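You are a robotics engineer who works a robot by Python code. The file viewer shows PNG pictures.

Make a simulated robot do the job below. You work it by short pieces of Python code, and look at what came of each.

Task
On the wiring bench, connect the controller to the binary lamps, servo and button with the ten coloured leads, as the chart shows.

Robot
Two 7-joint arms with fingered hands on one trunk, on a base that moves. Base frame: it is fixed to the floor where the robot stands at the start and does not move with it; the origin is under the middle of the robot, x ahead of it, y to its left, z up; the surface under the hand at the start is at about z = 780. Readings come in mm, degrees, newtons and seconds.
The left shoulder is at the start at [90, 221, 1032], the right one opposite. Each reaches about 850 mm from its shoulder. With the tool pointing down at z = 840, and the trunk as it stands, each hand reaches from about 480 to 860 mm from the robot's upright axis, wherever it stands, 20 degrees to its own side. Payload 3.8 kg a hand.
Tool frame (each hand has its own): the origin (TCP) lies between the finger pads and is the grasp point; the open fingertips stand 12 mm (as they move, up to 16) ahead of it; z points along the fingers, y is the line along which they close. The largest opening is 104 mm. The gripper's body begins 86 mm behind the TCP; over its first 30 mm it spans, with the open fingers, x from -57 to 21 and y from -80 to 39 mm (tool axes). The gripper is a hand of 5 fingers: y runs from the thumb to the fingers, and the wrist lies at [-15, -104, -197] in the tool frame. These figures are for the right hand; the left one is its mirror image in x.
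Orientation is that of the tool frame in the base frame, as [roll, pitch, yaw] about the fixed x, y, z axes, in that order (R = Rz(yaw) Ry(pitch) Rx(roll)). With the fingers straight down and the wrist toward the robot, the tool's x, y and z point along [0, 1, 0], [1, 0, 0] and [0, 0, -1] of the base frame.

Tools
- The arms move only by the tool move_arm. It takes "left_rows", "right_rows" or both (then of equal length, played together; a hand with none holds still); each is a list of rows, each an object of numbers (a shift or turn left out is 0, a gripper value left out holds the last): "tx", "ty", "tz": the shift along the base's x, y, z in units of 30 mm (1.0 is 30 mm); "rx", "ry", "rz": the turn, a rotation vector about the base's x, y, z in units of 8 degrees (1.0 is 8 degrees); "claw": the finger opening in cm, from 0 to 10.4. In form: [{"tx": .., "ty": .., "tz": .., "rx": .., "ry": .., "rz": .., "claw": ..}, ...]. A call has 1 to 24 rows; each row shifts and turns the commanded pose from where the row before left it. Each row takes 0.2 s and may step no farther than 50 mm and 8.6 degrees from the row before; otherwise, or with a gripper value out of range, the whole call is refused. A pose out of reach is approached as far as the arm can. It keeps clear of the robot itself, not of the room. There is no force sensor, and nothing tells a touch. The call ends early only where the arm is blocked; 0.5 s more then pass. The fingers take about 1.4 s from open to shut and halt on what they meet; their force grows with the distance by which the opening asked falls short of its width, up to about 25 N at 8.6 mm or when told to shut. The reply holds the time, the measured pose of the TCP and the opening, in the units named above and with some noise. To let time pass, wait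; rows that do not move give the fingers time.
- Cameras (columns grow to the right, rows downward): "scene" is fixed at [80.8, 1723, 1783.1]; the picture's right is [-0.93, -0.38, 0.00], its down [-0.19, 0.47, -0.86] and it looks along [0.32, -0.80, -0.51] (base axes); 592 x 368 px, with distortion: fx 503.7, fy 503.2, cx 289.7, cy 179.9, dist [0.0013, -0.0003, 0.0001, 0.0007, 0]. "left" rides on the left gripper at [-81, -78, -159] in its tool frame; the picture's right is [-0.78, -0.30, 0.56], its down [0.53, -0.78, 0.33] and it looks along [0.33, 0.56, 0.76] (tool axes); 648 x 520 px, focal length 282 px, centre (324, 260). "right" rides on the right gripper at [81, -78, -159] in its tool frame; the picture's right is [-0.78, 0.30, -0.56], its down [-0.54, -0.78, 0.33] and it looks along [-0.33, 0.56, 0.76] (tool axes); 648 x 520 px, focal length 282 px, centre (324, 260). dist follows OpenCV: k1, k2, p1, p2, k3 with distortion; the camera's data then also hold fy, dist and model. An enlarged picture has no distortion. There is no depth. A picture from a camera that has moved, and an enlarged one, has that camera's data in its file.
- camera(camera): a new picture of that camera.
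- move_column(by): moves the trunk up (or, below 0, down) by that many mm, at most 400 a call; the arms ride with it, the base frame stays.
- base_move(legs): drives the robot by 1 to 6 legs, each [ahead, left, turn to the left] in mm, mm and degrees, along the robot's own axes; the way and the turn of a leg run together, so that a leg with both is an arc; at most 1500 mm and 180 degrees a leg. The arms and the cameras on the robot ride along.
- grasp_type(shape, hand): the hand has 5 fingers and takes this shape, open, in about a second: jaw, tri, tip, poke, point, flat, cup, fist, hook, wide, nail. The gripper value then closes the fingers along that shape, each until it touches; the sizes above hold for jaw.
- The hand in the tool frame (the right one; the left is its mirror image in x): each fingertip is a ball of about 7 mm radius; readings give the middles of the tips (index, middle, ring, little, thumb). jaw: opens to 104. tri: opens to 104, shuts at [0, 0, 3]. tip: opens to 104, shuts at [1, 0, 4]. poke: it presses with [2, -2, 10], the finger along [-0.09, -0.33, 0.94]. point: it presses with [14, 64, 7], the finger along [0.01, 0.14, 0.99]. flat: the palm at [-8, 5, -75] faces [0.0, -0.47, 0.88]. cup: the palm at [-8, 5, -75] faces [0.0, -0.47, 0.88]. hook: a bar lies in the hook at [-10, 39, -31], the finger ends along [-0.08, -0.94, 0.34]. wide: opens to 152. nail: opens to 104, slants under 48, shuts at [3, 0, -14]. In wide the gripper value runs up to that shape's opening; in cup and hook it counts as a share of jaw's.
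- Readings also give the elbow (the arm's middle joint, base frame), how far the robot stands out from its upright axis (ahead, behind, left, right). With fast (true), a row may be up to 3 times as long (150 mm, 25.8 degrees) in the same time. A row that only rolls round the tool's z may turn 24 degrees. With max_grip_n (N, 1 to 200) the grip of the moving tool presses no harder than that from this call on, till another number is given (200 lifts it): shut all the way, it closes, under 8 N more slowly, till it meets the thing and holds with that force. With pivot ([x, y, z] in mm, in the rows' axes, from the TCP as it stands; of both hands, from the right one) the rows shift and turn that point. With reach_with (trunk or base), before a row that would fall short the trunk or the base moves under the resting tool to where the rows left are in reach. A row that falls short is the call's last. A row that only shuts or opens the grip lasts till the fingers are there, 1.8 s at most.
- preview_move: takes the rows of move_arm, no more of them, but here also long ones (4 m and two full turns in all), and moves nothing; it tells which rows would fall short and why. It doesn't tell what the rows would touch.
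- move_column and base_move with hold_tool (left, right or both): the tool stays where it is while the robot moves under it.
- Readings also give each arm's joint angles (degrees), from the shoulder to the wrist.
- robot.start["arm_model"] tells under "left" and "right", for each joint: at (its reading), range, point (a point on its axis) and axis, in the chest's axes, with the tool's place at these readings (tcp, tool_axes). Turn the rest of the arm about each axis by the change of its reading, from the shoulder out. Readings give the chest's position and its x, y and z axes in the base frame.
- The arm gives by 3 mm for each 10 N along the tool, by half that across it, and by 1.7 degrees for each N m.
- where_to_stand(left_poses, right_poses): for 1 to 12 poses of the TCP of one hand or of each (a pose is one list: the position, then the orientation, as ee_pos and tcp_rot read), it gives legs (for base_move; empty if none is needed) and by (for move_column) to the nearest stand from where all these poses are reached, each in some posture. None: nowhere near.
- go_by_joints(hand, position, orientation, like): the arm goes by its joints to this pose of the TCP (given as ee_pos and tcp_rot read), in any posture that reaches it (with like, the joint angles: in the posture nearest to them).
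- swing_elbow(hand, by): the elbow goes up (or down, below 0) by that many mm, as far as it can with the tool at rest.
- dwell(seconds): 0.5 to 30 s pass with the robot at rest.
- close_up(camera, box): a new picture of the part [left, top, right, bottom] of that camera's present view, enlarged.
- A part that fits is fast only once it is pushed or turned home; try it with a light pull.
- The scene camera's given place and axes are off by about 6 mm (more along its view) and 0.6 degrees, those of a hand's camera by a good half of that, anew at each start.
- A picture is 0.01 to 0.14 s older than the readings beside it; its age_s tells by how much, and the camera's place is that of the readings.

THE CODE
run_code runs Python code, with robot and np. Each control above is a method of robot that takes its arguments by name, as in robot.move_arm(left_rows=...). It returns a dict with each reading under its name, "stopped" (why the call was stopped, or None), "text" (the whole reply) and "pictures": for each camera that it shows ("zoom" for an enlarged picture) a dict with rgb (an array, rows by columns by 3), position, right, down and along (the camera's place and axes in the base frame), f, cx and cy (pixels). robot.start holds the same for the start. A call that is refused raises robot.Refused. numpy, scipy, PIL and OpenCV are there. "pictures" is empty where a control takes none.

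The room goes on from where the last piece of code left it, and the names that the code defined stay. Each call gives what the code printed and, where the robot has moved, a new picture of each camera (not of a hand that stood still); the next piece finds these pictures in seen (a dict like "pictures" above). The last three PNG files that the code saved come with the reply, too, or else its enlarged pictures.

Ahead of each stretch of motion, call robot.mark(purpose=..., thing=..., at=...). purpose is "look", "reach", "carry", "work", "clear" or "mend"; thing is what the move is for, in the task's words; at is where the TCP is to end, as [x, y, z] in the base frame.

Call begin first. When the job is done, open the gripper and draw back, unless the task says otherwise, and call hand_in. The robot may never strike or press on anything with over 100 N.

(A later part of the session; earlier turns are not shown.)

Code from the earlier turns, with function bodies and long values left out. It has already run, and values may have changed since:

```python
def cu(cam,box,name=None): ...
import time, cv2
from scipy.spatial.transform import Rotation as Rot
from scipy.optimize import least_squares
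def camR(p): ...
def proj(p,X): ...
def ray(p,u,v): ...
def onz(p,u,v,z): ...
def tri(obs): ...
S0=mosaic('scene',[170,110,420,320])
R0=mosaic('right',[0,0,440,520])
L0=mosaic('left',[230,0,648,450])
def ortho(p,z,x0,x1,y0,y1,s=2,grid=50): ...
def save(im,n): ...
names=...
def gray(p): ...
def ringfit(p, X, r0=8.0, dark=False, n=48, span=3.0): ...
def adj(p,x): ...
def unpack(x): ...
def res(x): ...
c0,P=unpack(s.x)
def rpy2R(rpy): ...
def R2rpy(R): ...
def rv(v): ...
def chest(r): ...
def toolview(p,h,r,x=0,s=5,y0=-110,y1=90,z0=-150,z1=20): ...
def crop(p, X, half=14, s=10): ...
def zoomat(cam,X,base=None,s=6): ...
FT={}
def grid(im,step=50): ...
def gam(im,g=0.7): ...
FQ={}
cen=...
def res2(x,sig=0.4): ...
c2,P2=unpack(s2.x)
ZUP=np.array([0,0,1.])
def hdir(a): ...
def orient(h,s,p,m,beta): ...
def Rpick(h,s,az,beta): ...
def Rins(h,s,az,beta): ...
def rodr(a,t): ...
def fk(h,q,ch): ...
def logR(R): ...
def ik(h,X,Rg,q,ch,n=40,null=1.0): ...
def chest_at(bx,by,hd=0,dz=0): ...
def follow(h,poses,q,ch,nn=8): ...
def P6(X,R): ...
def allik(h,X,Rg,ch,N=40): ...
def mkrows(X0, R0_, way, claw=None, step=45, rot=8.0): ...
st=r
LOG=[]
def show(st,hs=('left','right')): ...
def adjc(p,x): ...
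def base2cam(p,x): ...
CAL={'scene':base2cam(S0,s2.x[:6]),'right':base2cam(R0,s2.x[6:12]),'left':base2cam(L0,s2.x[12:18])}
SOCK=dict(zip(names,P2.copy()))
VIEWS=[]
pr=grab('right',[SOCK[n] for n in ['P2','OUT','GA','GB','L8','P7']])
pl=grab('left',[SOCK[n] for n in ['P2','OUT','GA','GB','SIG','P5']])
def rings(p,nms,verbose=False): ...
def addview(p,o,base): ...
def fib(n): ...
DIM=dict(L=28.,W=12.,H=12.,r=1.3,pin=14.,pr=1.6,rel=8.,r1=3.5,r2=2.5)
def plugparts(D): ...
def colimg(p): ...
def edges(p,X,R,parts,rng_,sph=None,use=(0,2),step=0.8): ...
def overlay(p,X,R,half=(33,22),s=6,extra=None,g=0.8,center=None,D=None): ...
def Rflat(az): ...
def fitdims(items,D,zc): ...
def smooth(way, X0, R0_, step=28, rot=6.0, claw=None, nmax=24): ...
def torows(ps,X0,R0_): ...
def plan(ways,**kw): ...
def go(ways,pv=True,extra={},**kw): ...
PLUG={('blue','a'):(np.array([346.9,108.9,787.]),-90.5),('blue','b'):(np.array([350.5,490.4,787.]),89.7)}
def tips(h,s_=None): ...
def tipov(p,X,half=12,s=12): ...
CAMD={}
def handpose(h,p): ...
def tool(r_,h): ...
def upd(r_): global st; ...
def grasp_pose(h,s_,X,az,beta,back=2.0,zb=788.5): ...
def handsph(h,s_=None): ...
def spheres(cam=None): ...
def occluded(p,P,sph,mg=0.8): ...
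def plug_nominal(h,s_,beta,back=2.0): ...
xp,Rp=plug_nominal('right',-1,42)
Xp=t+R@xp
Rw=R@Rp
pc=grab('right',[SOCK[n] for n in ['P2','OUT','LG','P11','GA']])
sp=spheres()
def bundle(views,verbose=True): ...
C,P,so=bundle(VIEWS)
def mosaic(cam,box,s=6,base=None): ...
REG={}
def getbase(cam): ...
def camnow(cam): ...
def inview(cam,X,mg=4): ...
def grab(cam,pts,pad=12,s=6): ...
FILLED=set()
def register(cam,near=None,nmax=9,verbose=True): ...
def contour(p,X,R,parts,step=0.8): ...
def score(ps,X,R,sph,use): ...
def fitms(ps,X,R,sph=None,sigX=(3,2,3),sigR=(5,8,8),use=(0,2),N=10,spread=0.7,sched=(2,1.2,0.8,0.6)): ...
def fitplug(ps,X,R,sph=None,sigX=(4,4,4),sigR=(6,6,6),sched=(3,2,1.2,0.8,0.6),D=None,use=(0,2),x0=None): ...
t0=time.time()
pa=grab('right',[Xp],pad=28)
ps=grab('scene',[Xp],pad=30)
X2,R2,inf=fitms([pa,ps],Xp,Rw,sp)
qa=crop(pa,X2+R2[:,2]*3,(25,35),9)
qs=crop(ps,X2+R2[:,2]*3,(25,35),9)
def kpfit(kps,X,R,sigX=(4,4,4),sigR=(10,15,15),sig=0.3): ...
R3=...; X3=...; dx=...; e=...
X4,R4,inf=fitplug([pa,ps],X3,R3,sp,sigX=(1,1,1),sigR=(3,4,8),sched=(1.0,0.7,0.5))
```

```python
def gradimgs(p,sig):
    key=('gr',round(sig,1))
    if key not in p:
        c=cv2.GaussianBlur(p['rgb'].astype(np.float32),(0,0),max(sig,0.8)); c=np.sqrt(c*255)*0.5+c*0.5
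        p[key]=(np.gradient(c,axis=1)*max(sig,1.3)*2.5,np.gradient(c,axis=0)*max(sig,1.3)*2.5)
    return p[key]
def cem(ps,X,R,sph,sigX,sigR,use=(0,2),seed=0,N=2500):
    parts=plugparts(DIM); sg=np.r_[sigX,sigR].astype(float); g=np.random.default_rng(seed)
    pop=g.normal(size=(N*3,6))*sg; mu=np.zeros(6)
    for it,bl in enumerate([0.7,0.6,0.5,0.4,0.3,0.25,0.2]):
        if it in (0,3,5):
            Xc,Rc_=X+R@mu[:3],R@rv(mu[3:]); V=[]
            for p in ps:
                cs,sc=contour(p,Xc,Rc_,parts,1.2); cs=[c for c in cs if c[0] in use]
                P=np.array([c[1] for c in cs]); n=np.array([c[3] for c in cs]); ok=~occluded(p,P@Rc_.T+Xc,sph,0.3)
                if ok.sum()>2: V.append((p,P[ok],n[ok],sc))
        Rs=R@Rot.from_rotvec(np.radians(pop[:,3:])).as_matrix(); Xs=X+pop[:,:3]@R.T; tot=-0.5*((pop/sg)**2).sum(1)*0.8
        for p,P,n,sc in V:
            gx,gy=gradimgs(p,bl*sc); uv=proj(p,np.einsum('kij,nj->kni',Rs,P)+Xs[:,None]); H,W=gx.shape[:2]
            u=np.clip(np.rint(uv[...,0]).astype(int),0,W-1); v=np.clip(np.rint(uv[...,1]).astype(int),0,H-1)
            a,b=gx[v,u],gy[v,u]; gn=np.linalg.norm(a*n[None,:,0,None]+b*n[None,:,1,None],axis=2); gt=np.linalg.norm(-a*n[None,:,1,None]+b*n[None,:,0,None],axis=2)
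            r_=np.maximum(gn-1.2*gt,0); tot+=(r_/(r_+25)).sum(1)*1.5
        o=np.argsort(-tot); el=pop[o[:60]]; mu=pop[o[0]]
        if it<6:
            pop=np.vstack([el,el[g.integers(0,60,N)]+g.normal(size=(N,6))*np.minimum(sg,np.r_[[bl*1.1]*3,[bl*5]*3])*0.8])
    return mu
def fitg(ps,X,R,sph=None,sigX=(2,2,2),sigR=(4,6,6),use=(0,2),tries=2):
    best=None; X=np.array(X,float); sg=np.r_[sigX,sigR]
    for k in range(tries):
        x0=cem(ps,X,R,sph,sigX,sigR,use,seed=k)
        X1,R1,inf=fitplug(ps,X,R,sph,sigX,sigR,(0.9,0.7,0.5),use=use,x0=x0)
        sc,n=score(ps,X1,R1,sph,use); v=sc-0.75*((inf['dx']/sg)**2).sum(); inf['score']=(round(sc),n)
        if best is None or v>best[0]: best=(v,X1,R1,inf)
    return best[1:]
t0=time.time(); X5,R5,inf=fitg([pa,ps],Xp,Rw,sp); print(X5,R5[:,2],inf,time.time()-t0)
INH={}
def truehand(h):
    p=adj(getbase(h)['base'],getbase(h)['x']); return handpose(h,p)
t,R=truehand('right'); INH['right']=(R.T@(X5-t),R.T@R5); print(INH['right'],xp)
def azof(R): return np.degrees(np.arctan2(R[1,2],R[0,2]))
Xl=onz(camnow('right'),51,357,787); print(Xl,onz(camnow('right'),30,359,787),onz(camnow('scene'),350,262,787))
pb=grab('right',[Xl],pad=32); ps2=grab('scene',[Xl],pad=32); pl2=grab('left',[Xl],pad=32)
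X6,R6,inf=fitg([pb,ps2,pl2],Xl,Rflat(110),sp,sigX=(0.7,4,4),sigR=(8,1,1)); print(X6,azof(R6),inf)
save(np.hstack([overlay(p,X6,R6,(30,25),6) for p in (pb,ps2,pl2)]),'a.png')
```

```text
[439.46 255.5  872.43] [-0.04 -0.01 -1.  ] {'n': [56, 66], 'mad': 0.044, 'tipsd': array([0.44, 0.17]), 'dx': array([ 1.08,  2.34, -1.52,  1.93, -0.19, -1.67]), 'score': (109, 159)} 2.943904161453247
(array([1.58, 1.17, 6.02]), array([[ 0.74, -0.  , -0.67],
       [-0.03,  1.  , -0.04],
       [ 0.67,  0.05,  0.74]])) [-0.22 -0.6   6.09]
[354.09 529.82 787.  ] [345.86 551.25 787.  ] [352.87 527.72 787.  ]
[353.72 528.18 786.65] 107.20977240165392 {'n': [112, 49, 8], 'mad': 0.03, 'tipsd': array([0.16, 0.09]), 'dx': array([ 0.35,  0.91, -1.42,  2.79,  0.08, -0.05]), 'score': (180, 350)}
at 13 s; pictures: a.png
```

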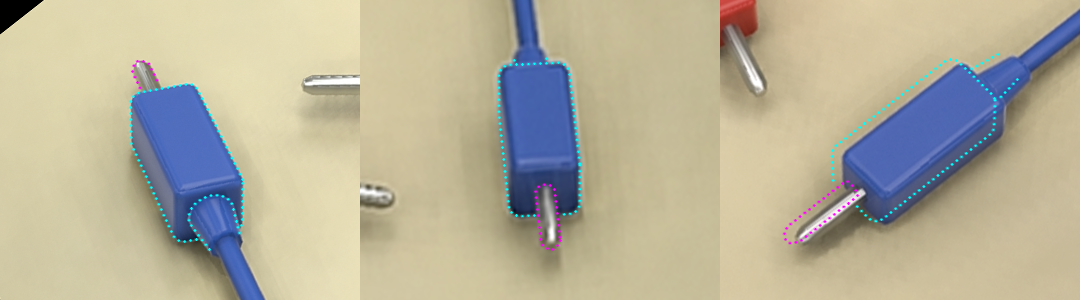

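```python
PLUG['blue','b']=(X6,azof(R6)); ZT=780.8
Xg,Rg=grasp_pose('left',-1,X6,azof(R6),42); Xpre=Xg+[0,0,50]
ch=chest(st); q0=np.array(st['left_joint angles'])
sols=allik('left',Xpre,Rg,ch,60)
for q,mg,pts in sols[:8]:
    P=np.array([fk('left',q0+(q-q0)*a,ch)[0] for a in np.linspace(0,1,21)]); d=(P[-1]-P[0])/np.linalg.norm(P[-1]-P[0])
    print(q.round(),round(mg),'elbow',pts[3].round(),'dev',np.linalg.norm(np.cross(P-P[0],d),axis=1).max().round(),'minz',P[:,2].min().round())
R0l=tool(st,'left')[1]
for via in ([330,640,1020],[380,600,1000],[400,560,980],[420,620,950]):
    Rv=cv2.Rodrigues(logR(Rg@R0l.T)*0.15)[0]@R0l
    rows=plan({'left':[(via,Rv),(Xpre,Rg),(Xg,Rg)]})
    print(via,len(rows['left_rows']),robot.preview_move(**rows)['text'].split('\n')[0])
```

```text
[  25.  -11.  -15.  128.  -67. -102.  -23.] 12 elbow [ 63. 401. 754.] dev 282.0 minz 713.0
[ 24. -16. -14. 128. 110.  98. 155.] 7 elbow [ 56. 376. 759.] dev 172.0 minz 841.0
[ 137.   41. -130.  128. -118.  108.  -99.] 7 elbow [ 203.  641. 1134.] dev 446.0 minz 796.0
[ -36.  144.   42.  128.   67. -102.   84.] 3 elbow [ 201.  619. 1168.] dev 75.0 minz 841.0
[ 131.   45. -124.  128.   58. -112.   78.] 3 elbow [ 203.  652. 1112.] dev 89.0 minz 837.0
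[ -34.  146.   41.  128. -112.  100.  -95.] 1 elbow [ 200.  613. 1175.] dev 449.0 minz 810.0
[330, 640, 1020] 16 every row is in reach
[380, 600, 1000] 18 every row is in reach
[400, 560, 980] 20 every row is in reach
[420, 620, 950] 20 every row is in reach
at 13 s; pictures: scene
```

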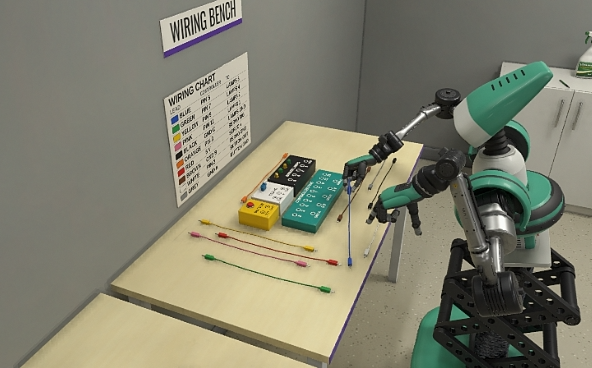

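```python
Xpre=Xg+[0,0,62]
robot.mark(purpose='reach',thing='blue lead, left plug',at=Xpre.tolist())
try:
    upd(robot.go_by_joints(hand='left',position=Xpre.tolist(),orientation=R2rpy(Rg).tolist(),like=[133,42,-127,128,56,-111,80]))
except robot.Refused as e: print('refused',e)
show(st)
```

```text
t 19.7 stopped None base [-100.3, 242.2, -0.2] chest [-47.7, 244.6, 1043.8]
  left [356.0, 525.4, 852.0] [-179.5, -47.9, 106.9] open 103.6 q [ 133.   45. -123.  128.   59. -113.   77.] elbow [ 198.  652. 1119.]
  right [438.6, 249.2, 873.8] [-180.0, -41.6, 90.2] open 6.1 q [ 120.   51. -108.  122. -126.   36.  -73.] elbow [ 196. -184. 1072.]
at 20 s; pictures: scene, left
```

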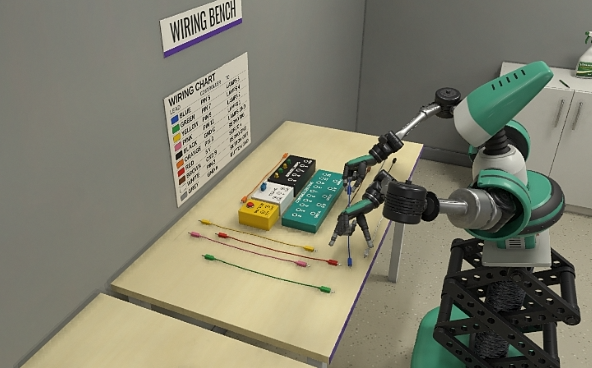

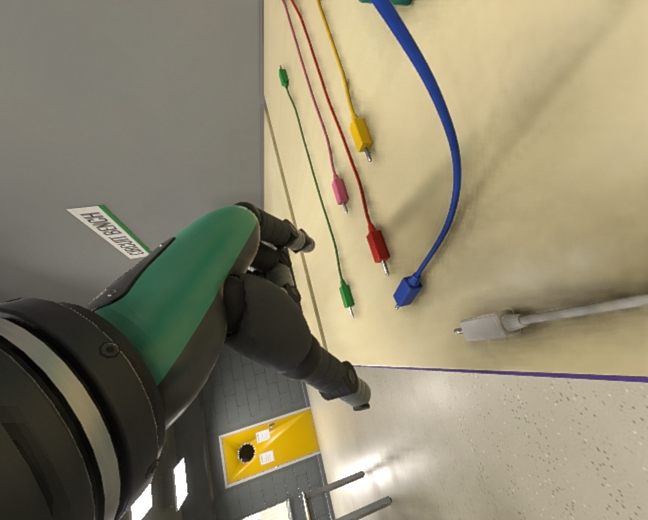

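```python
vx=so.x if len(so.x)>70 else None
C,P,sb=bundle(VIEWS,False); 
Sc=adjc(S0,CAL['scene']); Rc=adj(adjc(R0,CAL['right']),sb.x[70:76]); Lc=adj(adjc(L0,CAL['left']),sb.x[76:82])
G={('white','a'):(312,82,-91,'SR'),('white','b'):(318,464,89,'SL'),('black','b'):(372.5,193.3,89,'SRL'),('black','a'):(363,-186,-91,'R'),
   ('grey','b'):(405,61,89,'SR'),('grey','a'):(406,-319,-91,'R'),('brown','b'):(452,308.7,89,'SRL'),('brown','a'):(445,-73,-91,'S'),
   ('orange','b'):(814,323,89,'S'),('orange','a'):(806,-59,-91,'SR'),('yellow','n'):(491,511,180,'SL'),('yellow','f'):(872,507,0,'SL'),
   ('red','n'):(400.8,548.4,181,'SL'),('red','f'):(782,552,0,'SL'),('pink','n'):(487,590,180,'SL'),('pink','f'):(868,582,0,'SL'),
   ('green','n'):(384,670,180,'S'),('green','f'):(764,668,0,'S')}
ims=[]
for k,(x,y,az,cs) in G.items():
    ps_=[{'S':Sc,'R':Rc,'L':Lc}[c] for c in cs]
    X,R,inf=fitg(ps_,[x,y,786.9],Rflat(az),None,sigX=(0.15,3,3),sigR=(2,0.3,0.3),tries=2)
    PLUG[k]=(X,azof(R)); print(k,X,round(azof(R),1),inf['score'],inf['mad'])
    ims.append(overlay(ps_[-1],X,R,(27,22),4))
save(np.vstack([np.hstack(ims[i:i+6]) for i in (0,6,12)]),'a.png')
```

```text
('white', 'a') [311.79  81.29 786.84] -91.1 (129, 233) 0.033
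('white', 'b') [317.58 463.13 786.79] 89.4 (104, 209) 0.065

Python died in this piece (out of memory, or a crash in a library). The names are as they were before it; the robot is as its last call left it.
at 20 s; pictures: none, as the robot has not moved
```

```python
def sub(p,X,pad=42):
    X=np.array(X,float); u,v=proj(p,X); D=(X-p['position'])@p['along']; m=pad*p['f']/D*np.linalg.norm(X-p['position'])/D; H,W=p['rgb'].shape[:2]
    l,t,r_,b=int(max(0,u-m)),int(max(0,v-m)),int(min(W,u+m)),int(min(H,v+m))
    q={k:p[k] for k in ['position','right','down','along','f']}; q.update(cx=p['cx']-l,cy=p['cy']-t,rgb=p['rgb'][t:b,l:r_].copy()); return q
for p in [S0,R0,L0,pr,pl,pc,Sc,Rc,Lc]+list(c0.values())+list(c2.values()):
    for k in list(p):
        if k in('g','c') or isinstance(k,tuple): del p[k]
C,P,sb=bundle(VIEWS,False); 
Sc=adjc(S0,CAL['scene']); Rc=adj(adjc(R0,CAL['right']),sb.x[70:76]); Lc=adj(adjc(L0,CAL['left']),sb.x[76:82])
G={('white','a'):(312,82,-91,'SR'),('white','b'):(318,464,89,'SL'),('black','b'):(372.5,193.3,89,'SRL'),('black','a'):(363,-186,-91,'R'),
   ('grey','b'):(405,61,89,'SR'),('grey','a'):(406,-319,-91,'R'),('brown','b'):(452,308.7,89,'SRL'),('brown','a'):(445,-73,-91,'S'),
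   ('orange','b'):(814,323,89,'S'),('orange','a'):(806,-59,-91,'SR'),('yellow','n'):(491,511,180,'SL'),('yellow','f'):(872,507,0,'SL'),
   ('red','n'):(400.8,548.4,181,'SL'),('red','f'):(782,552,0,'SL'),('pink','n'):(487,590,180,'SL'),('pink','f'):(868,582,0,'SL'),
   ('green','n'):(384,670,180,'S'),('green','f'):(764,668,0,'S')}
ims=[]
for k,(x,y,az,cs) in G.items():
    ps_=[sub({'S':Sc,'R':Rc,'L':Lc}[c],[x,y,787]) for c in cs]
    X,R,inf=fitg(ps_,[x,y,786.9],Rflat(az),None,sigX=(0.15,3,3),sigR=(2,0.3,0.3),tries=2)
    PLUG[k]=(X,azof(R)); print(k,X,round(azof(R),1),inf['score'],inf['mad'])
    ims.append(overlay(ps_[-1],X,R,(27,22),4))
save(np.vstack([np.hstack(ims[i:i+6]) for i in (0,6,12)]),'a.png')
import resource; print(resource.getrusage(resource.RUSAGE_SELF).ru_maxrss/1e3)
```

```text
('white', 'a') [311.79  81.29 786.84] -91.1 (129, 233) 0.033
('white', 'b') [317.6  463.07 786.74] 89.4 (107, 209) 0.054
('black', 'b') [372.75 193.85 786.8 ] 89.0 (252, 355) 0.06
('black', 'a') [ 363.96 -187.89  786.89] -91.2 (65, 124) 0.065
('grey', 'b') [405.63  62.89 786.83] 90.4 (113, 193) 0.052
('grey', 'a') [ 407.53 -319.2   786.9 ] -89.6 (67, 123) 0.05
('brown', 'b') [452.23 309.37 786.93] 89.0 (286, 360) 0.029
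('brown', 'a') [445.74 -72.15 786.9 ] -90.9 (69, 102) 0.045
('orange', 'b') [816.23 326.89 786.9 ] 89.3 (70, 88) 0.03
('orange', 'a') [808.9  -55.34 786.92] -91.3 (152, 224) 0.041
('yellow', 'n') [492.34 512.52 786.68] 179.4 (156, 216) 0.033
('yellow', 'f') [874.5  508.66 786.65] -0.0 (104, 228) 0.049
('red', 'n') [401.3  549.34 786.78] -179.1 (182, 223) 0.037
('red', 'f') [783.57 553.97 786.74] 0.7 (153, 231) 0.052
('pink', 'n') [487.72 591.69 786.82] 179.1 (156, 217) 0.04
('pink', 'f') [869.88 584.5  786.75] -1.3 (143, 229) 0.048
('green', 'n') [384.57 672.74 786.9 ] 179.9 (87, 115) 0.045
('green', 'f') [766.66 670.85 786.9 ] 0.1 (85, 118) 0.035
905.916
at 20 s; pictures: a.png
```

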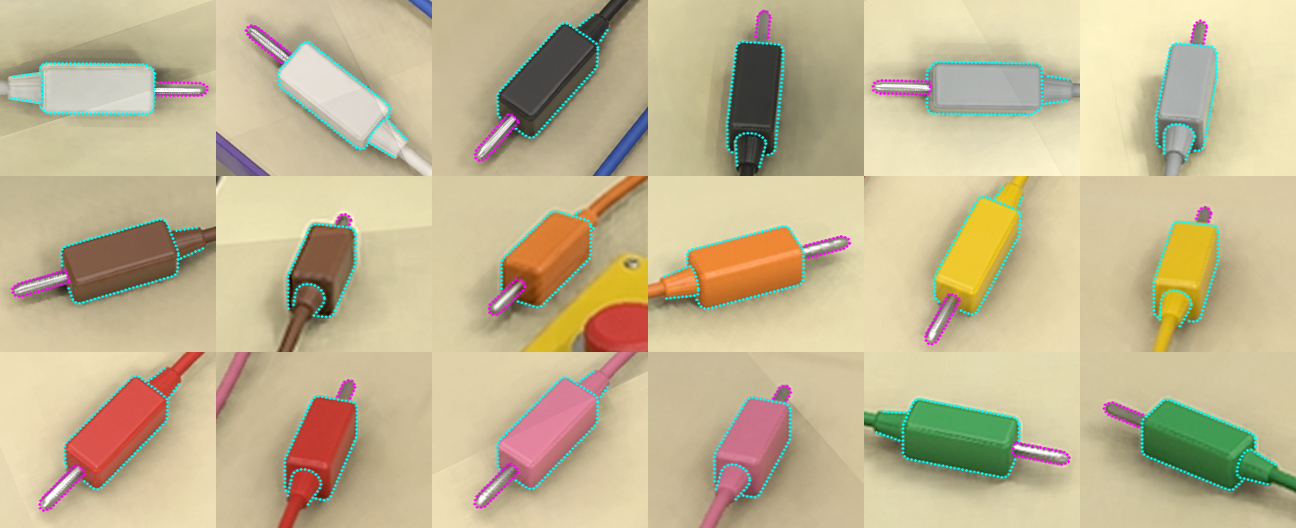

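```python
def regplugs(cam,keys,verbose=True):
    e=getbase(cam); ob=[]; sp=spheres()
    for k in keys:
        X,az=PLUG[k]
        if not inview(cam,X,12)[0]: continue
        p=grab(cam,[X],pad=28); q=sub(p,X,34)
        X1,R1,inf=fitg([q],X,Rflat(az),sp,sigX=(1.3,1.3,1.3),sigR=(0.6,0.4,0.4),tries=1)
        if verbose: print('  ',k,X1-X,inf['score'],inf['mad'])
        if inf['score'][0]>25: ob.append((adjc(p['raw'],CAL[cam]),X,proj(p,X1)))
    def f(x): return np.concatenate([(proj(adj(q,x),X)-uv)/q['f']*np.linalg.norm(X-q['position'])/0.15 for q,X,uv in ob]+[x/[1,1,1,.1,.1,.1]])
    so=least_squares(f,np.zeros(6),loss='soft_l1',f_scale=2); e['x']=so.x; e['done']=True
    print(' reg',cam,len(ob),so.x,'res',so.fun[:-6]*0.15); return so.x
regplugs('left',[('blue','b'),('red','n'),('white','b'),('yellow','n'),('green','n'),('pink','n')])
t,R=truehand('left'); print(t,tool(st,'left')[0],st['left_ee_pos'],Xpre)
T=np.array(st['left_fingertips'])@R.T+t
ps=grab('scene',[T[0],T[4]],pad=20); pa=grab('left',[T[0],T[4]],pad=15); register('right',near=[590,390,816]); pb=grab('right',[T[0],T[4]],pad=15)
save(np.vstack([np.hstack([tipov(p,T[i],12,9) for p in (ps,pa,pb)]) for i in (0,4)]),'a.png')
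```

```text
('blue', 'b') [-1.56 -2.5   0.07] (92, 108) 0.039
   ('red', 'n') [-1.52 -2.1  -0.41] (96, 109) 0.024
   ('white', 'b') [-1.28 -3.19  0.75] (101, 124) 0.015
   ('yellow', 'n') [-2.46 -2.77 -0.1 ] (90, 103) 0.026
   ('green', 'n') [-1.5  -2.3  -0.61] (96, 111) 0.014
   ('pink', 'n') [-2.57 -3.46 -0.22] (63, 105) 0.028
 reg left 6 [ 1.21  1.47  0.44  0.05 -0.09 -0.  ] res [ 0.15 -0.09  0.08  0.03 -0.1   0.02  0.01  0.01 -0.01  0.02 -0.13  0.  ]
[356.08 524.29 852.73] [354.8  522.77 852.09] [356.0, 525.4, 852.0] [355.68 523.89 852.91]
 reg right 9 [ 0.37  0.02  0.28 -0.08 -0.07 -0.01] rms 0.03
at 20 s; pictures: a.png
```

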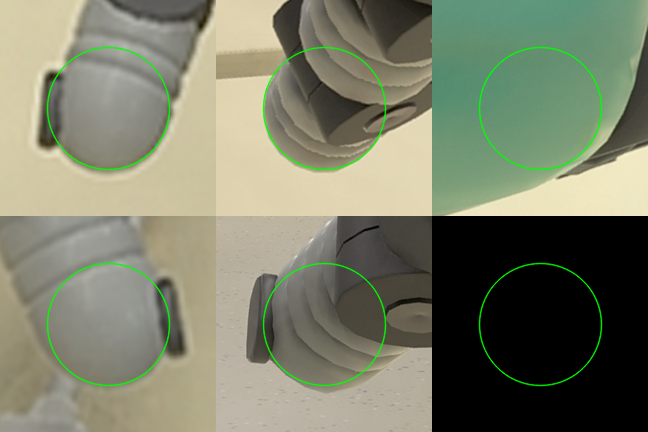

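```python
EST={h:truehand(h) for h in ('left','right')}
def tool(r_,h):
    if r_ is st: return EST[h][0].copy(),EST[h][1].copy()
    return np.array(r_[h+'_ee_pos']),rpy2R(r_[h+'_tcp_rot'])
def meas(h):
    a,R=handpose(h,CAMD[h]); return (a+np.array(st[h+'_ee_pos']))/2,R
def rowsgo(rows,extra={}):
    upd(robot.move_arm(**rows,**extra))
    for h in ('left','right'):
        X,R=EST[h]
        for w in rows.get(h+'_rows',[]):
            X=X+30*np.array([w.get(k,0) for k in('tx','ty','tz')]); R=rv(8*np.array([w.get(k,0) for k in('rx','ry','rz')]))@R
        Xm,Rm=meas(h); d=Xm-X; a=np.degrees(logR(Rm@R.T))
        if h+'_rows' in rows or np.linalg.norm(d)>2.5:
            print(h,'at',X,'meas-est',d,a,'open',st[h+'_opening'],'q',np.round(st[h+'_joint angles']).astype(int),'elb',np.round(st[h+'_elbow']).astype(int))
        if st['stopped'] or np.linalg.norm(d)>6: X,R=Xm,Rm; print('  estimate reset',h)
        EST[h]=(X,R)
    return st
def go(ways,pv=True,extra={},tail=None,**kw):
    rows=plan(ways,**kw)
    if tail:
        n=max(len(v) for v in tail.values())
        for h in ways: v=tail.get(h,[]); rows[h+'_rows']=rows[h+'_rows']+v+[{'tx':0.0}]*(n-len(v))
    n=len(next(iter(rows.values()))); assert n<=24,n
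    if pv:
        t_=robot.preview_move(**rows)['text']
        if 'short' in t_: print('NOT MOVED:',[l for l in t_.split('\n') if 'short' in l]); return None
    return rowsgo(rows,extra)
def sync(h):
    if getbase(h)['done']:
        t,R=truehand(h); print(' sync',h,t-EST[h][0],np.degrees(logR(R@EST[h][1].T))); EST[h]=(t,R)
PM=np.array([0,0.0,3.6])
Xg,Rg=grasp_pose('left',-1,*PLUG['blue','b'],42,zb=788.3)
robot.mark(purpose='reach',thing='blue lead, left plug',at=Xg.tolist())
go({'left':[(Xg,Rg,2.4)]},step=11,tail={'left':[{'tx':0.0},{'claw':0.0}]})
print(st['left_fingertips'])
def plug_nominal(h,s_,beta,back=2.0):
    Rg=Rpick(h,s_,0,beta); Rp=Rg.T@Rflat(0); return PM+[0,1,0]+Rp[:,2]*back+Rp[:,0]*1.5,Rp
X,az=PLUG['blue','b']; pa=grab('left',[X],pad=32); ps=grab('scene',[X],pad=32)
save(np.hstack([overlay(p,X,Rflat(az),(30,22),10,extra=tips('left')[[0,4]]) for p in (pa,ps)]),'a.png')
```

```text
left at [355.11 523.72 790.71] meas-est [ 1.36 -0.91  0.16] [ 0.04 -0.23 -0.04] open 4.1 q [ 125   41 -128  125   54 -109   84] elb [ 221  641 1091]
[[-0.2, 9.8, 5.1], [8.8, -4.0, -47.9], [24.4, -7.3, -55.9], [36.8, -8.3, -62.0], [-0.5, -12.7, 3.3]]
at 23 s; pictures: scene, left, a.png
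```

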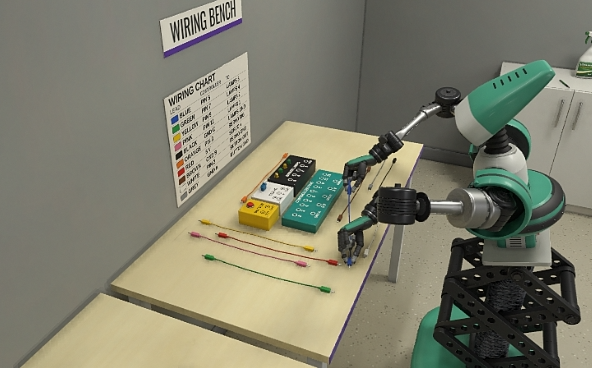

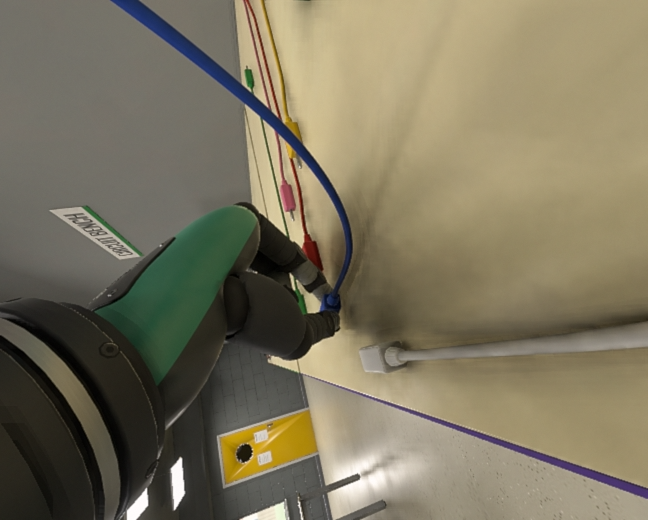

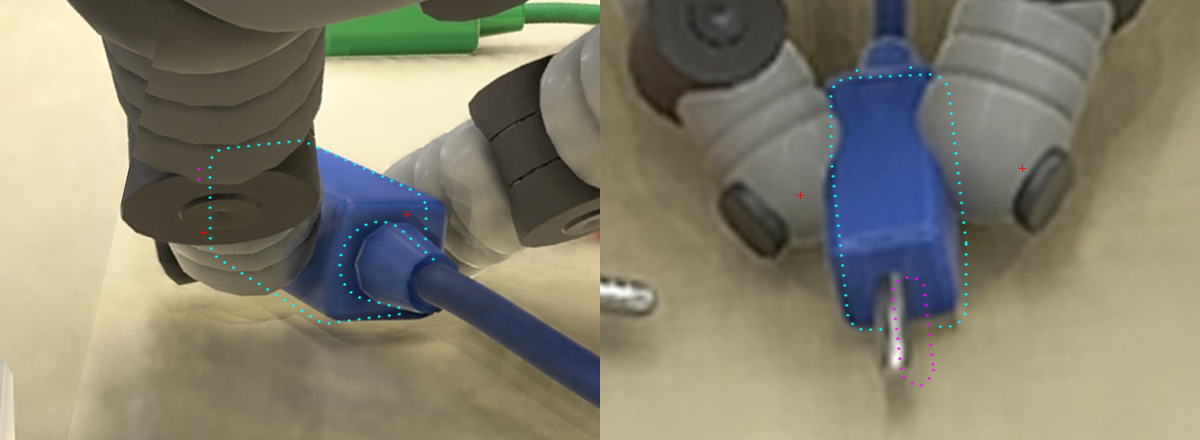

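```python
def smooth(way,X0,R0_,step=28,rot=6.0,n=None):
    Xs=[np.array(X0,float)]+[np.array(w[0],float) for w in way]; Rs=[R0_]+[w[1] for w in way]
    cl=[None]+[w[2] if len(w)>2 else None for w in way]
    ws=[logR(Rs[i+1]@Rs[i].T) for i in range(len(way))]
    c=np.array([max(np.linalg.norm(Xs[i+1]-Xs[i])/step,np.degrees(np.linalg.norm(ws[i]))/rot,1e-3,way[i][3] if len(way[i])>3 else 0) for i in range(len(way))])
    cum=np.r_[0,np.cumsum(c)]; n=n or int(np.ceil(cum[-1]+(1.0 if cum[-1]>1.5 else 0)))
    sp=np.ones(n)
    if n>=3: sp[0]=sp[-1]=0.5
    ts=np.cumsum(sp)/sp.sum()*cum[-1]; out=[]
    for t_ in ts:
        i=min(np.searchsorted(cum,t_-1e-9)-1,len(way)-1); i=max(i,0); a=(t_-cum[i])/c[i]
        out.append((Xs[i]*(1-a)+Xs[i+1]*a,cv2.Rodrigues(ws[i]*a)[0]@Rs[i],cl[i+1]))
    return out
def paths(ways,same=True,**kw):
    ps={h:smooth(w,*tool(st,h),**kw) for h,w in ways.items()}; n=max(len(v) for v in ps.values())
    if same: ps={h:smooth(w,*tool(st,h),n=n,**kw) for h,w in ways.items()}
    return {h:v+[v[-1]]*(n-len(v)) for h,v in ps.items()}
def plan(ways,**kw):
    return {h+'_rows':torows(v,*tool(st,h)) for h,v in paths(ways,**kw).items()}
def slerp(R1,R2,a): return cv2.Rodrigues(logR(R2@R1.T)*a)[0]@R1
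def Rplug(az): x=-hdir(az); z=-ZUP; return np.array([x,np.cross(z,x),z]).T
def over(h,sock,az,gap,dxy=(0,0)):
    # TCP pose with the held plug upright and its pin tip gap mm above the socket
    xp,Rp=INH[h]; R=Rplug(az)@Rp.T; return SOCK[sock]+[dxy[0],dxy[1],27.9+gap]-R@xp,R
t,R=tool(st,'left'); xp,Rp=plug_nominal('left',-1,42)
X5,R5,inf=fitg([sub(pa,X),sub(ps,X)],t+R@xp,R@Rp,spheres()); print(inf)
INH['left']=(R.T@(X5-t),R.T@R5); print(INH['left'])
Xr,Rr=over('right','L8',-90,9); Xl,Rl=over('left','P5',90,9); print(Xr,Xl)
tr,Rr0=tool(st,'right')
ways={'left':[(t+[4,-10,35],slerp(R,Rl,0.06),None,2.5),(Xl+[-70,45,40],slerp(R,Rl,0.8)),(Xl,Rl)],
      'right':[(tr+[15,-5,10],Rr0,None,2.5),(Xr+[-70,5,25],Rr),(Xr,Rr)]}
P=paths(ways,step=24,rot=7); print([int(np.linalg.norm(a[0]-b[0])) for a,b in zip(P['left'],P['right'])])
robot.mark(purpose='carry',thing='blue lead to LAMPS 8 and PIN 5',at=Xr.tolist())
go(ways,step=24,rot=7)
```

```text
{'n': [52, 24], 'mad': 0.06, 'tipsd': array([0.32, 0.22]), 'dx': array([ 0.23, -0.1 , -1.12,  0.15,  0.44,  7.95]), 'score': (72, 139)}
(array([-0.7 ,  1.1 ,  5.41]), array([[-0.74,  0.1 ,  0.66],
       [-0.14, -0.99,  0.  ],
       [ 0.66, -0.09,  0.75]]))
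[679.31 200.32 876.32] [586.76 292.22 856.53]
[295, 291, 287, 270, 258, 246, 235, 223, 212, 201, 191, 180, 171, 160, 152, 143, 135, 131]
left at [586.76 292.22 856.53] meas-est [ 0.82 -0.83 -0.32] [-0.2  -0.08  0.11] open 3.4 q [108  43 -99  91  68 -32  86] elb [ 228  643 1038]
right at [679.31 200.32 876.32] meas-est [ 1.39 -1.4  -1.16] [ 0.19 -0.33 -0.17] open 5.8 q [ 106   25  -95   55  -72   31 -143] elb [ 266  -78 1030]
at 27 s; pictures: scene, right, left
```

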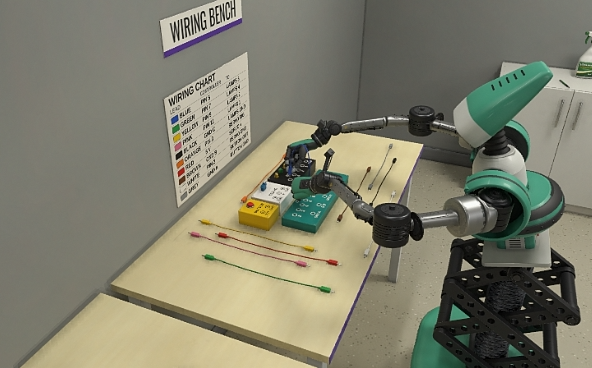

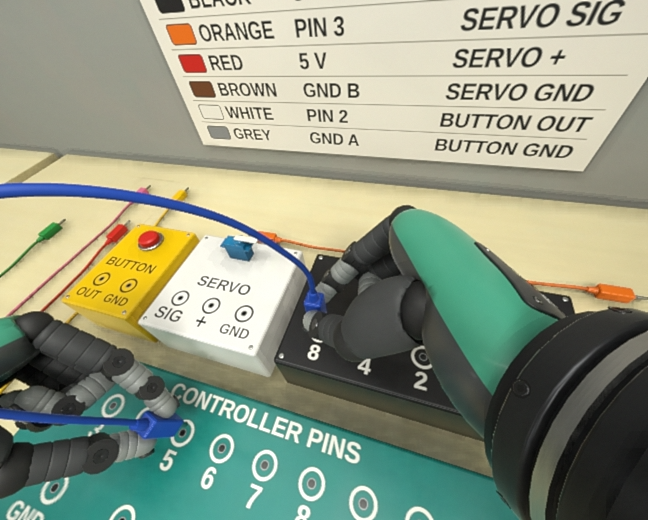

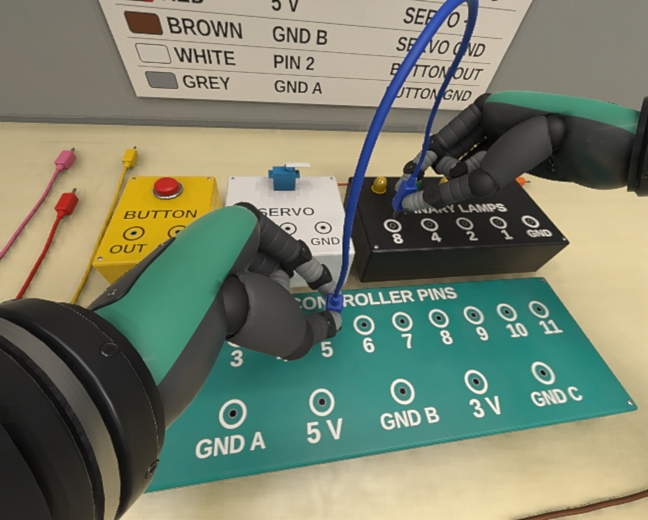

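```python
def regboth(near,hs=('left','right')):
    for h in hs: register(h,near=near,nmax=12); sync(h)
def visfrac(cam,X,R,sp):
    b=camnow(cam); P=X+np.outer(np.linspace(-20,28,9),R[:,2])
    if not inview(cam,P,2).all(): return 0
    P=np.vstack([P[:6]+R[:,0]*a*6+R[:,1]*c*6 for a in(-1,1) for c in(-1,1)]+[P]); return 1-occluded(b,P,sp,0).mean()
MEAS={}
def measure(h,sock,cams=('left','right','scene'),sigX=(1.2,1,1.2),sigR=(2,4,4),img=True,store=True,s=7,start=None,tries=2):
    t,R=tool(st,h); xp,Rp=INH[h]; X0,R0_=(t+R@xp,R@Rp) if start is None else start; sp=spheres()
    cs=[c for c in cams if visfrac(c,X0,R0_,sp)>0.2]
    ps_=[sub(grab(c,[X0+R0_[:,2]*4],pad=30),X0+R0_[:,2]*4,40) for c in cs]
    X,Rq,inf=fitg(ps_,X0,R0_,sp,sigX=sigX,sigR=sigR,tries=tries)
    tip=X+Rq[:,2]*27.9; d=tip-SOCK[sock]; tilt=np.degrees(np.arcsin(Rq[:2,2]))
    print(h,sock,cs,'tip-sock',d,'tilt',tilt,'| n',inf['n'],'sc',inf['score'],'mad',inf['mad'],'sd',inf['tipsd'],'dx',inf['dx'])
    if store: INH[h]=(R.T@(X-t),R.T@Rq)
    MEAS[h]=dict(X=X,R=Rq,d=d,ps=ps_,cs=cs,inf=inf)
    return np.hstack([overlay(p,X,Rq,(20,30),s,extra=[SOCK[sock]],center=X+Rq[:,2]*8) for p in ps_])
def stack(ims,n='a.png'):
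    W=max(i.shape[1] for i in ims); save(np.vstack([np.pad(i,((0,0),(0,W-i.shape[1]),(0,0))) for i in ims]),n)
regboth([640,245,825])
stack([measure('right','L8'),measure('left','P5')])
```

```text
reg left 12 [-0.17 -0.32  0.03 -0.03  0.03  0.09] rms 0.04
 sync left [ 0.84 -1.48 -0.42] [-0.2  -0.06  0.24]
 reg right 11 [-0.39  0.74  0.56  0.02 -0.05  0.01] rms 0.1
 sync right [1.74 0.1  0.  ] [ 0.21 -0.41 -0.2 ]
right L8 ['left', 'right', 'scene'] tip-sock [2.28 0.99 8.74] tilt [1.97 2.25] | n [73, 58, 52] sc (164, 254) mad 0.064 sd [0.17 0.19] dx [-0.21 -0.46  0.33 -1.57  2.04 -0.29]
left P5 ['left', 'right'] tip-sock [ 0.11 -4.01  7.66] tilt [ 0.92 -2.27] | n [51, 91] sc (132, 174) mad 0.036 sd [0.2  0.18] dx [1.41 1.21 0.96 0.87 2.07 0.84]
at 28 s; pictures: a.png
```

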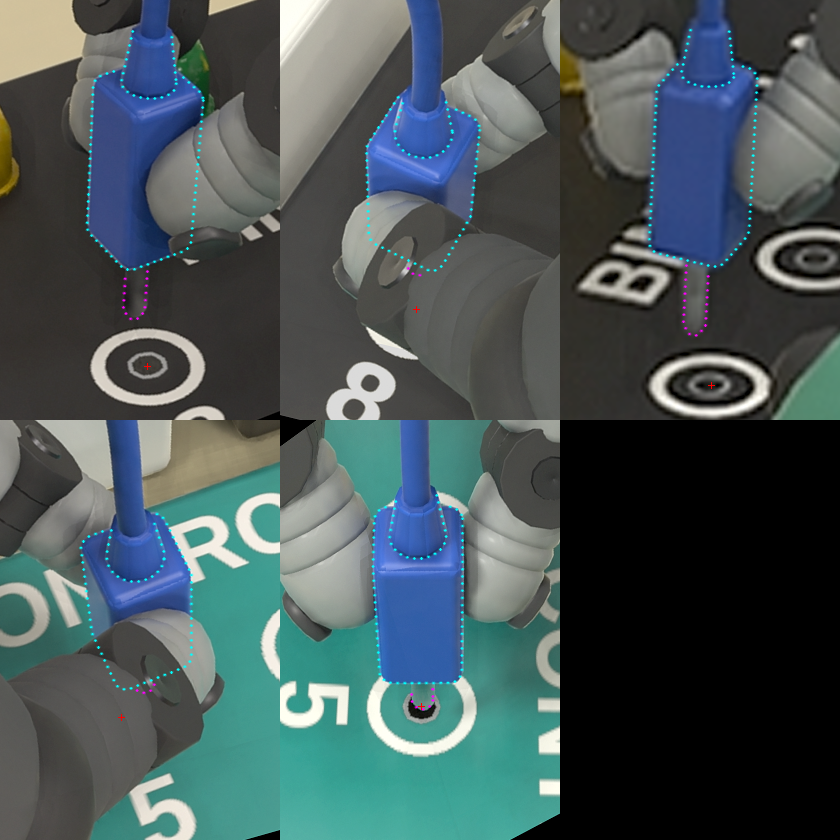

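```python
def leanaz(h):
    R=tool(st,h)[1]@INH[h][1]; return np.degrees(np.arctan2(-R[1,0],-R[0,0]))
Xr,Rr=over('right','L8',leanaz('right'),1.5); Xl,Rl=over('left','P5',leanaz('left'),1.5)
robot.mark(purpose='carry',thing='blue lead to LAMPS 8 and PIN 5',at=Xr.tolist())
go({'left':[(Xl,Rl)],'right':[(Xr,Rr)]},step=5,rot=3)
regboth([640,245,825])
stack([measure('right','L8',sigX=(.7,.7,.7),sigR=(1,2,2)),measure('left','P5',sigX=(.7,.7,.7),sigR=(1,2,2))])
```

```text
left at [588.02 293.47 850.19] meas-est [-1.28 -0.59 -0.55] [ 0.35  0.09 -0.02] open 5.0 q [109  42 -99  91  68 -35  84] elb [ 230  635 1037]
right at [679.86 200.67 869.36] meas-est [-1.16  0.2  -1.35] [ 0.1   0.02 -0.05] open 5.8 q [ 107   24  -96   54  -73   34 -142] elb [ 268  -73 1034]
 reg left 12 [ 0.55  0.31 -0.05 -0.11  0.02  0.03] rms 0.04
 sync left [-1.14 -0.58 -0.04] [0.24 0.11 0.01]
 reg right 10 [-0.93 -0.27  0.51 -0.01 -0.03 -0.07] rms 0.13
 sync right [-1.57  0.37 -0.22] [ 0.08 -0.   -0.12]
right L8 ['left', 'right', 'scene'] tip-sock [-1.45  0.38  1.3 ] tilt [0.14 0.07] | n [78, 58, 40] sc (142, 249) mad 0.078 sd [0.16 0.23] dx [-0.02  0.04 -0.01 -0.14 -0.02  0.08]
left P5 ['left', 'right'] tip-sock [-3.54 -2.17  2.19] tilt [-4.98 -1.17] | n [49, 87] sc (119, 160) mad 0.07 sd [0.21 0.18] dx [ 1.04 -0.04 -0.64 -4.95  1.15 -7.4 ]
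at 30 s; pictures: scene, right, left, a.png
```

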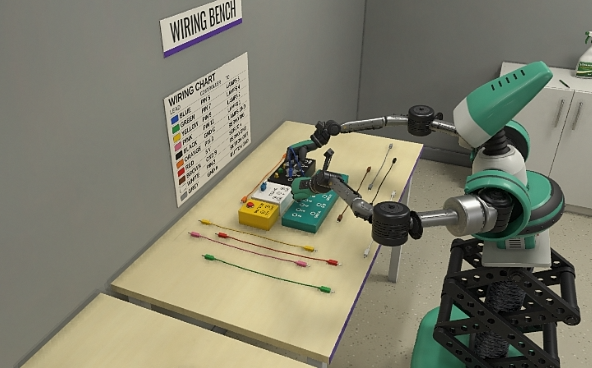

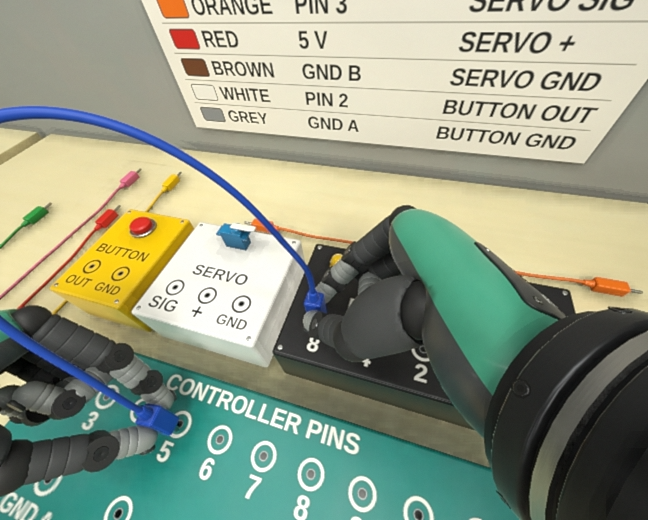

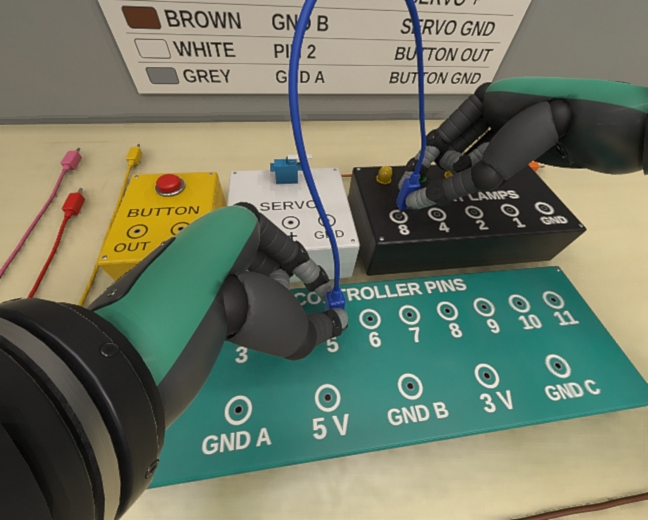

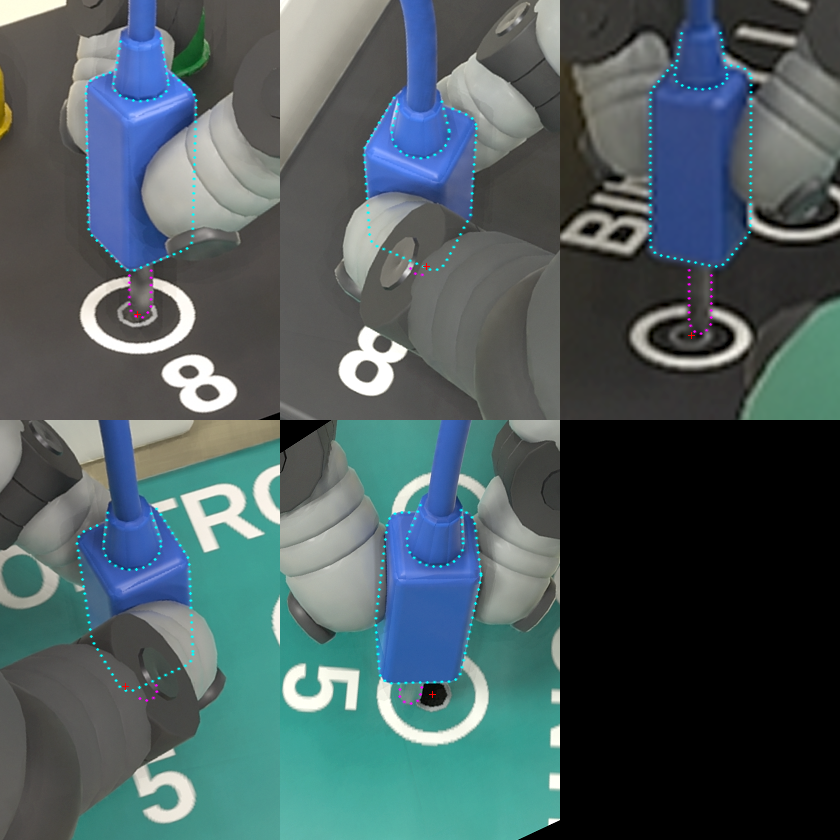

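```python
Xr,Rr=over('right','L8',leanaz('right'),1.3); Xl,Rl=over('left','P5',leanaz('left'),1.8)
robot.mark(purpose='work',thing='blue plug into LAMPS 8',at=(Xr-[0,0,5]).tolist())
go({'left':[(Xl,Rl)],'right':[(Xr,Rr,None,2),(Xr-[0,0,5],Rr)]},step=2.5,rot=2)
regboth([640,245,825])
stack([measure('right','L8',sigX=(.7,.7,.7),sigR=(1.5,2,2)),measure('left','P5',sigX=(.7,.7,.7),sigR=(2,2,3))])
```

```text
left at [587.64 294.4  849.95] meas-est [0.51 2.19 0.27] [ 0.15 -0.39 -0.05] open 5.0 q [ 109   43 -100   94   58  -33   91] elb [ 221  646 1035]
right at [679.82 200.7  864.14] meas-est [-0.15 -0.74  0.66] [0.04 0.22 0.43] open 5.8 q [ 107   24  -96   53  -72   34 -144] elb [ 270  -64 1029]
 reg left 12 [ 0.35  0.02  0.93 -0.01  0.12 -0.01] rms 0.04
 sync left [0.36 1.18 0.52] [ 0.15 -0.27 -0.05]
 reg right 10 [-0.1   0.65 -0.09 -0.03  0.   -0.07] rms 0.08
 sync right [ 0.25 -0.22  1.25] [0.   0.23 0.36]
right L8 ['left', 'right', 'scene'] tip-sock [-0.04  0.16 -2.49] tilt [-0.59  0.68] | n [70, 51, 54] sc (159, 250) mad 0.066 sd [0.17 0.19] dx [0.04 0.04 0.04 0.36 0.68 0.39]
left P5 ['left', 'right'] tip-sock [0.47 1.39 2.32] tilt [0.3  0.21] | n [47, 87] sc (121, 161) mad 0.077 sd [0.2  0.16] dx [-0.11  0.04 -0.01  0.04 -0.06 -0.65]
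at 31 s; pictures: scene, right, left, a.png
```

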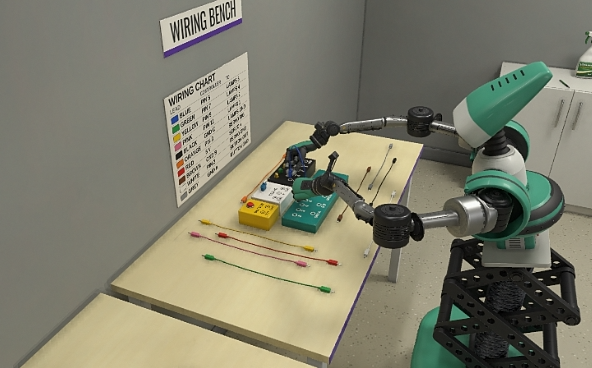

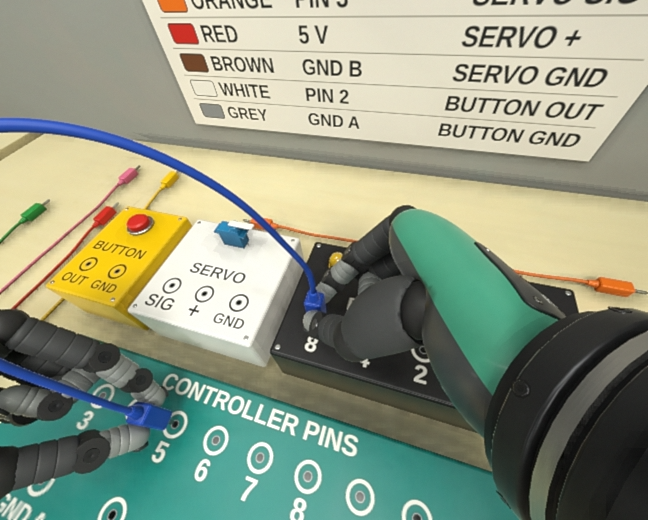

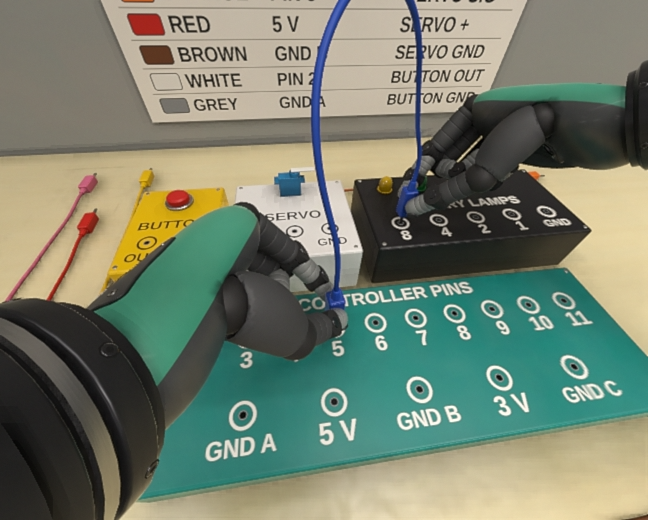

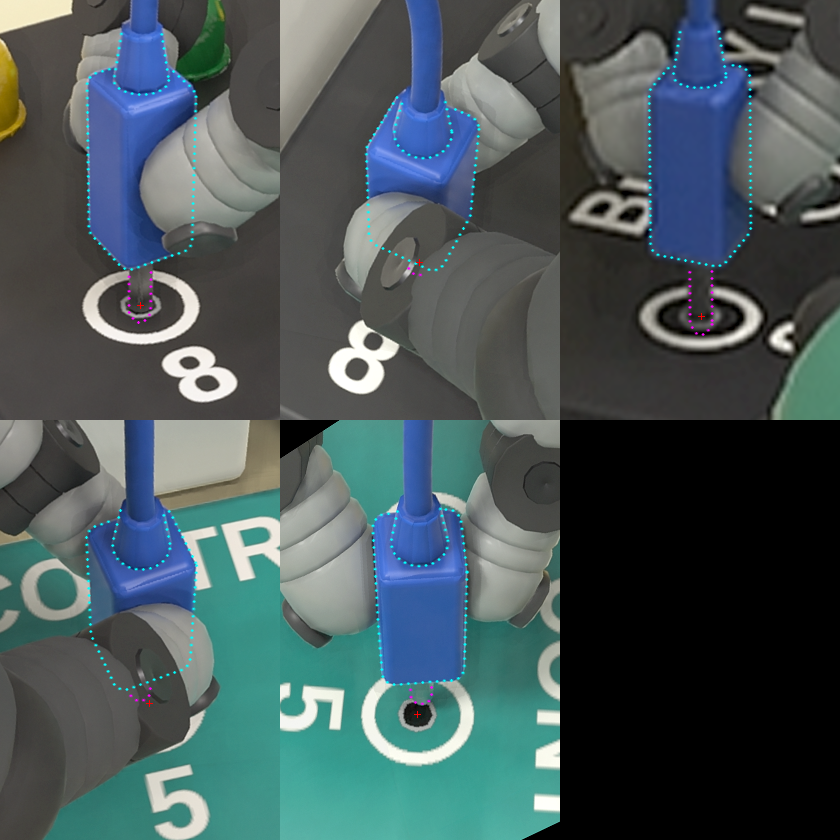

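```python
tr,Rr=tool(st,'right'); Xr=tr+[0,0,-(14-2.5)-2.5]
Xl,Rl=over('left','P5',leanaz('left'),1.8); Xl=Xl+[0.1,0.3,0]
robot.mark(purpose='work',thing='blue plug into LAMPS 8',at=Xr.tolist())
go({'left':[(Xl,Rl,None,2),(Xl-[0,0,5.5],Rl)],'right':[(Xr,Rr)]},step=3,rot=2)
regboth([640,245,825])
stack([measure('right','L8',sigX=(1,1,2),sigR=(2,4,3)),measure('left','P5',sigX=(.7,.7,.7),sigR=(2,2,3))])
```

```text
left at [587.79 294.61 844.43] meas-est [-0.43  0.64  1.42] [-0.03  0.01  0.01] open 4.6 q [ 108   43 -100   94   58  -32   91] elb [ 226  644 1031]
right at [680.08 200.48 851.39] meas-est [-0.79 -1.11  5.39] [ 0.26 -0.3  -0.12] open 5.8 q [ 105   24  -95   52  -73   33 -144] elb [ 270  -66 1023]
 reg left 12 [ 0.57  0.34 -0.89 -0.03  0.06 -0.01] rms 0.06
 sync left [-0.68  0.7   0.7 ] [-0.06  0.07 -0.  ]
 reg right 10 [ 0.9   0.45 -0.15 -0.02 -0.17  0.01] rms 0.17
 sync right [-0.02 -0.34  4.95] [ 0.24 -0.47 -0.11]
right L8 ['left', 'right', 'scene'] tip-sock [-0.2   0.13 -9.87] tilt [-2.06  1.11] | n [60, 58, 40] sc (150, 247) mad 0.055 sd [0.18 0.25] dx [ 0.12  0.52 -1.63  1.94  0.12  3.83]
left P5 ['left', 'right'] tip-sock [-0.12 -0.22 -3.34] tilt [ 0.51 -3.91] | n [52, 95] sc (135, 168) mad 0.06 sd [0.22 0.14] dx [-0.65 -0.3   0.41 -0.05  3.89 -3.89]
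at 33 s; pictures: scene, right, left, a.png
```

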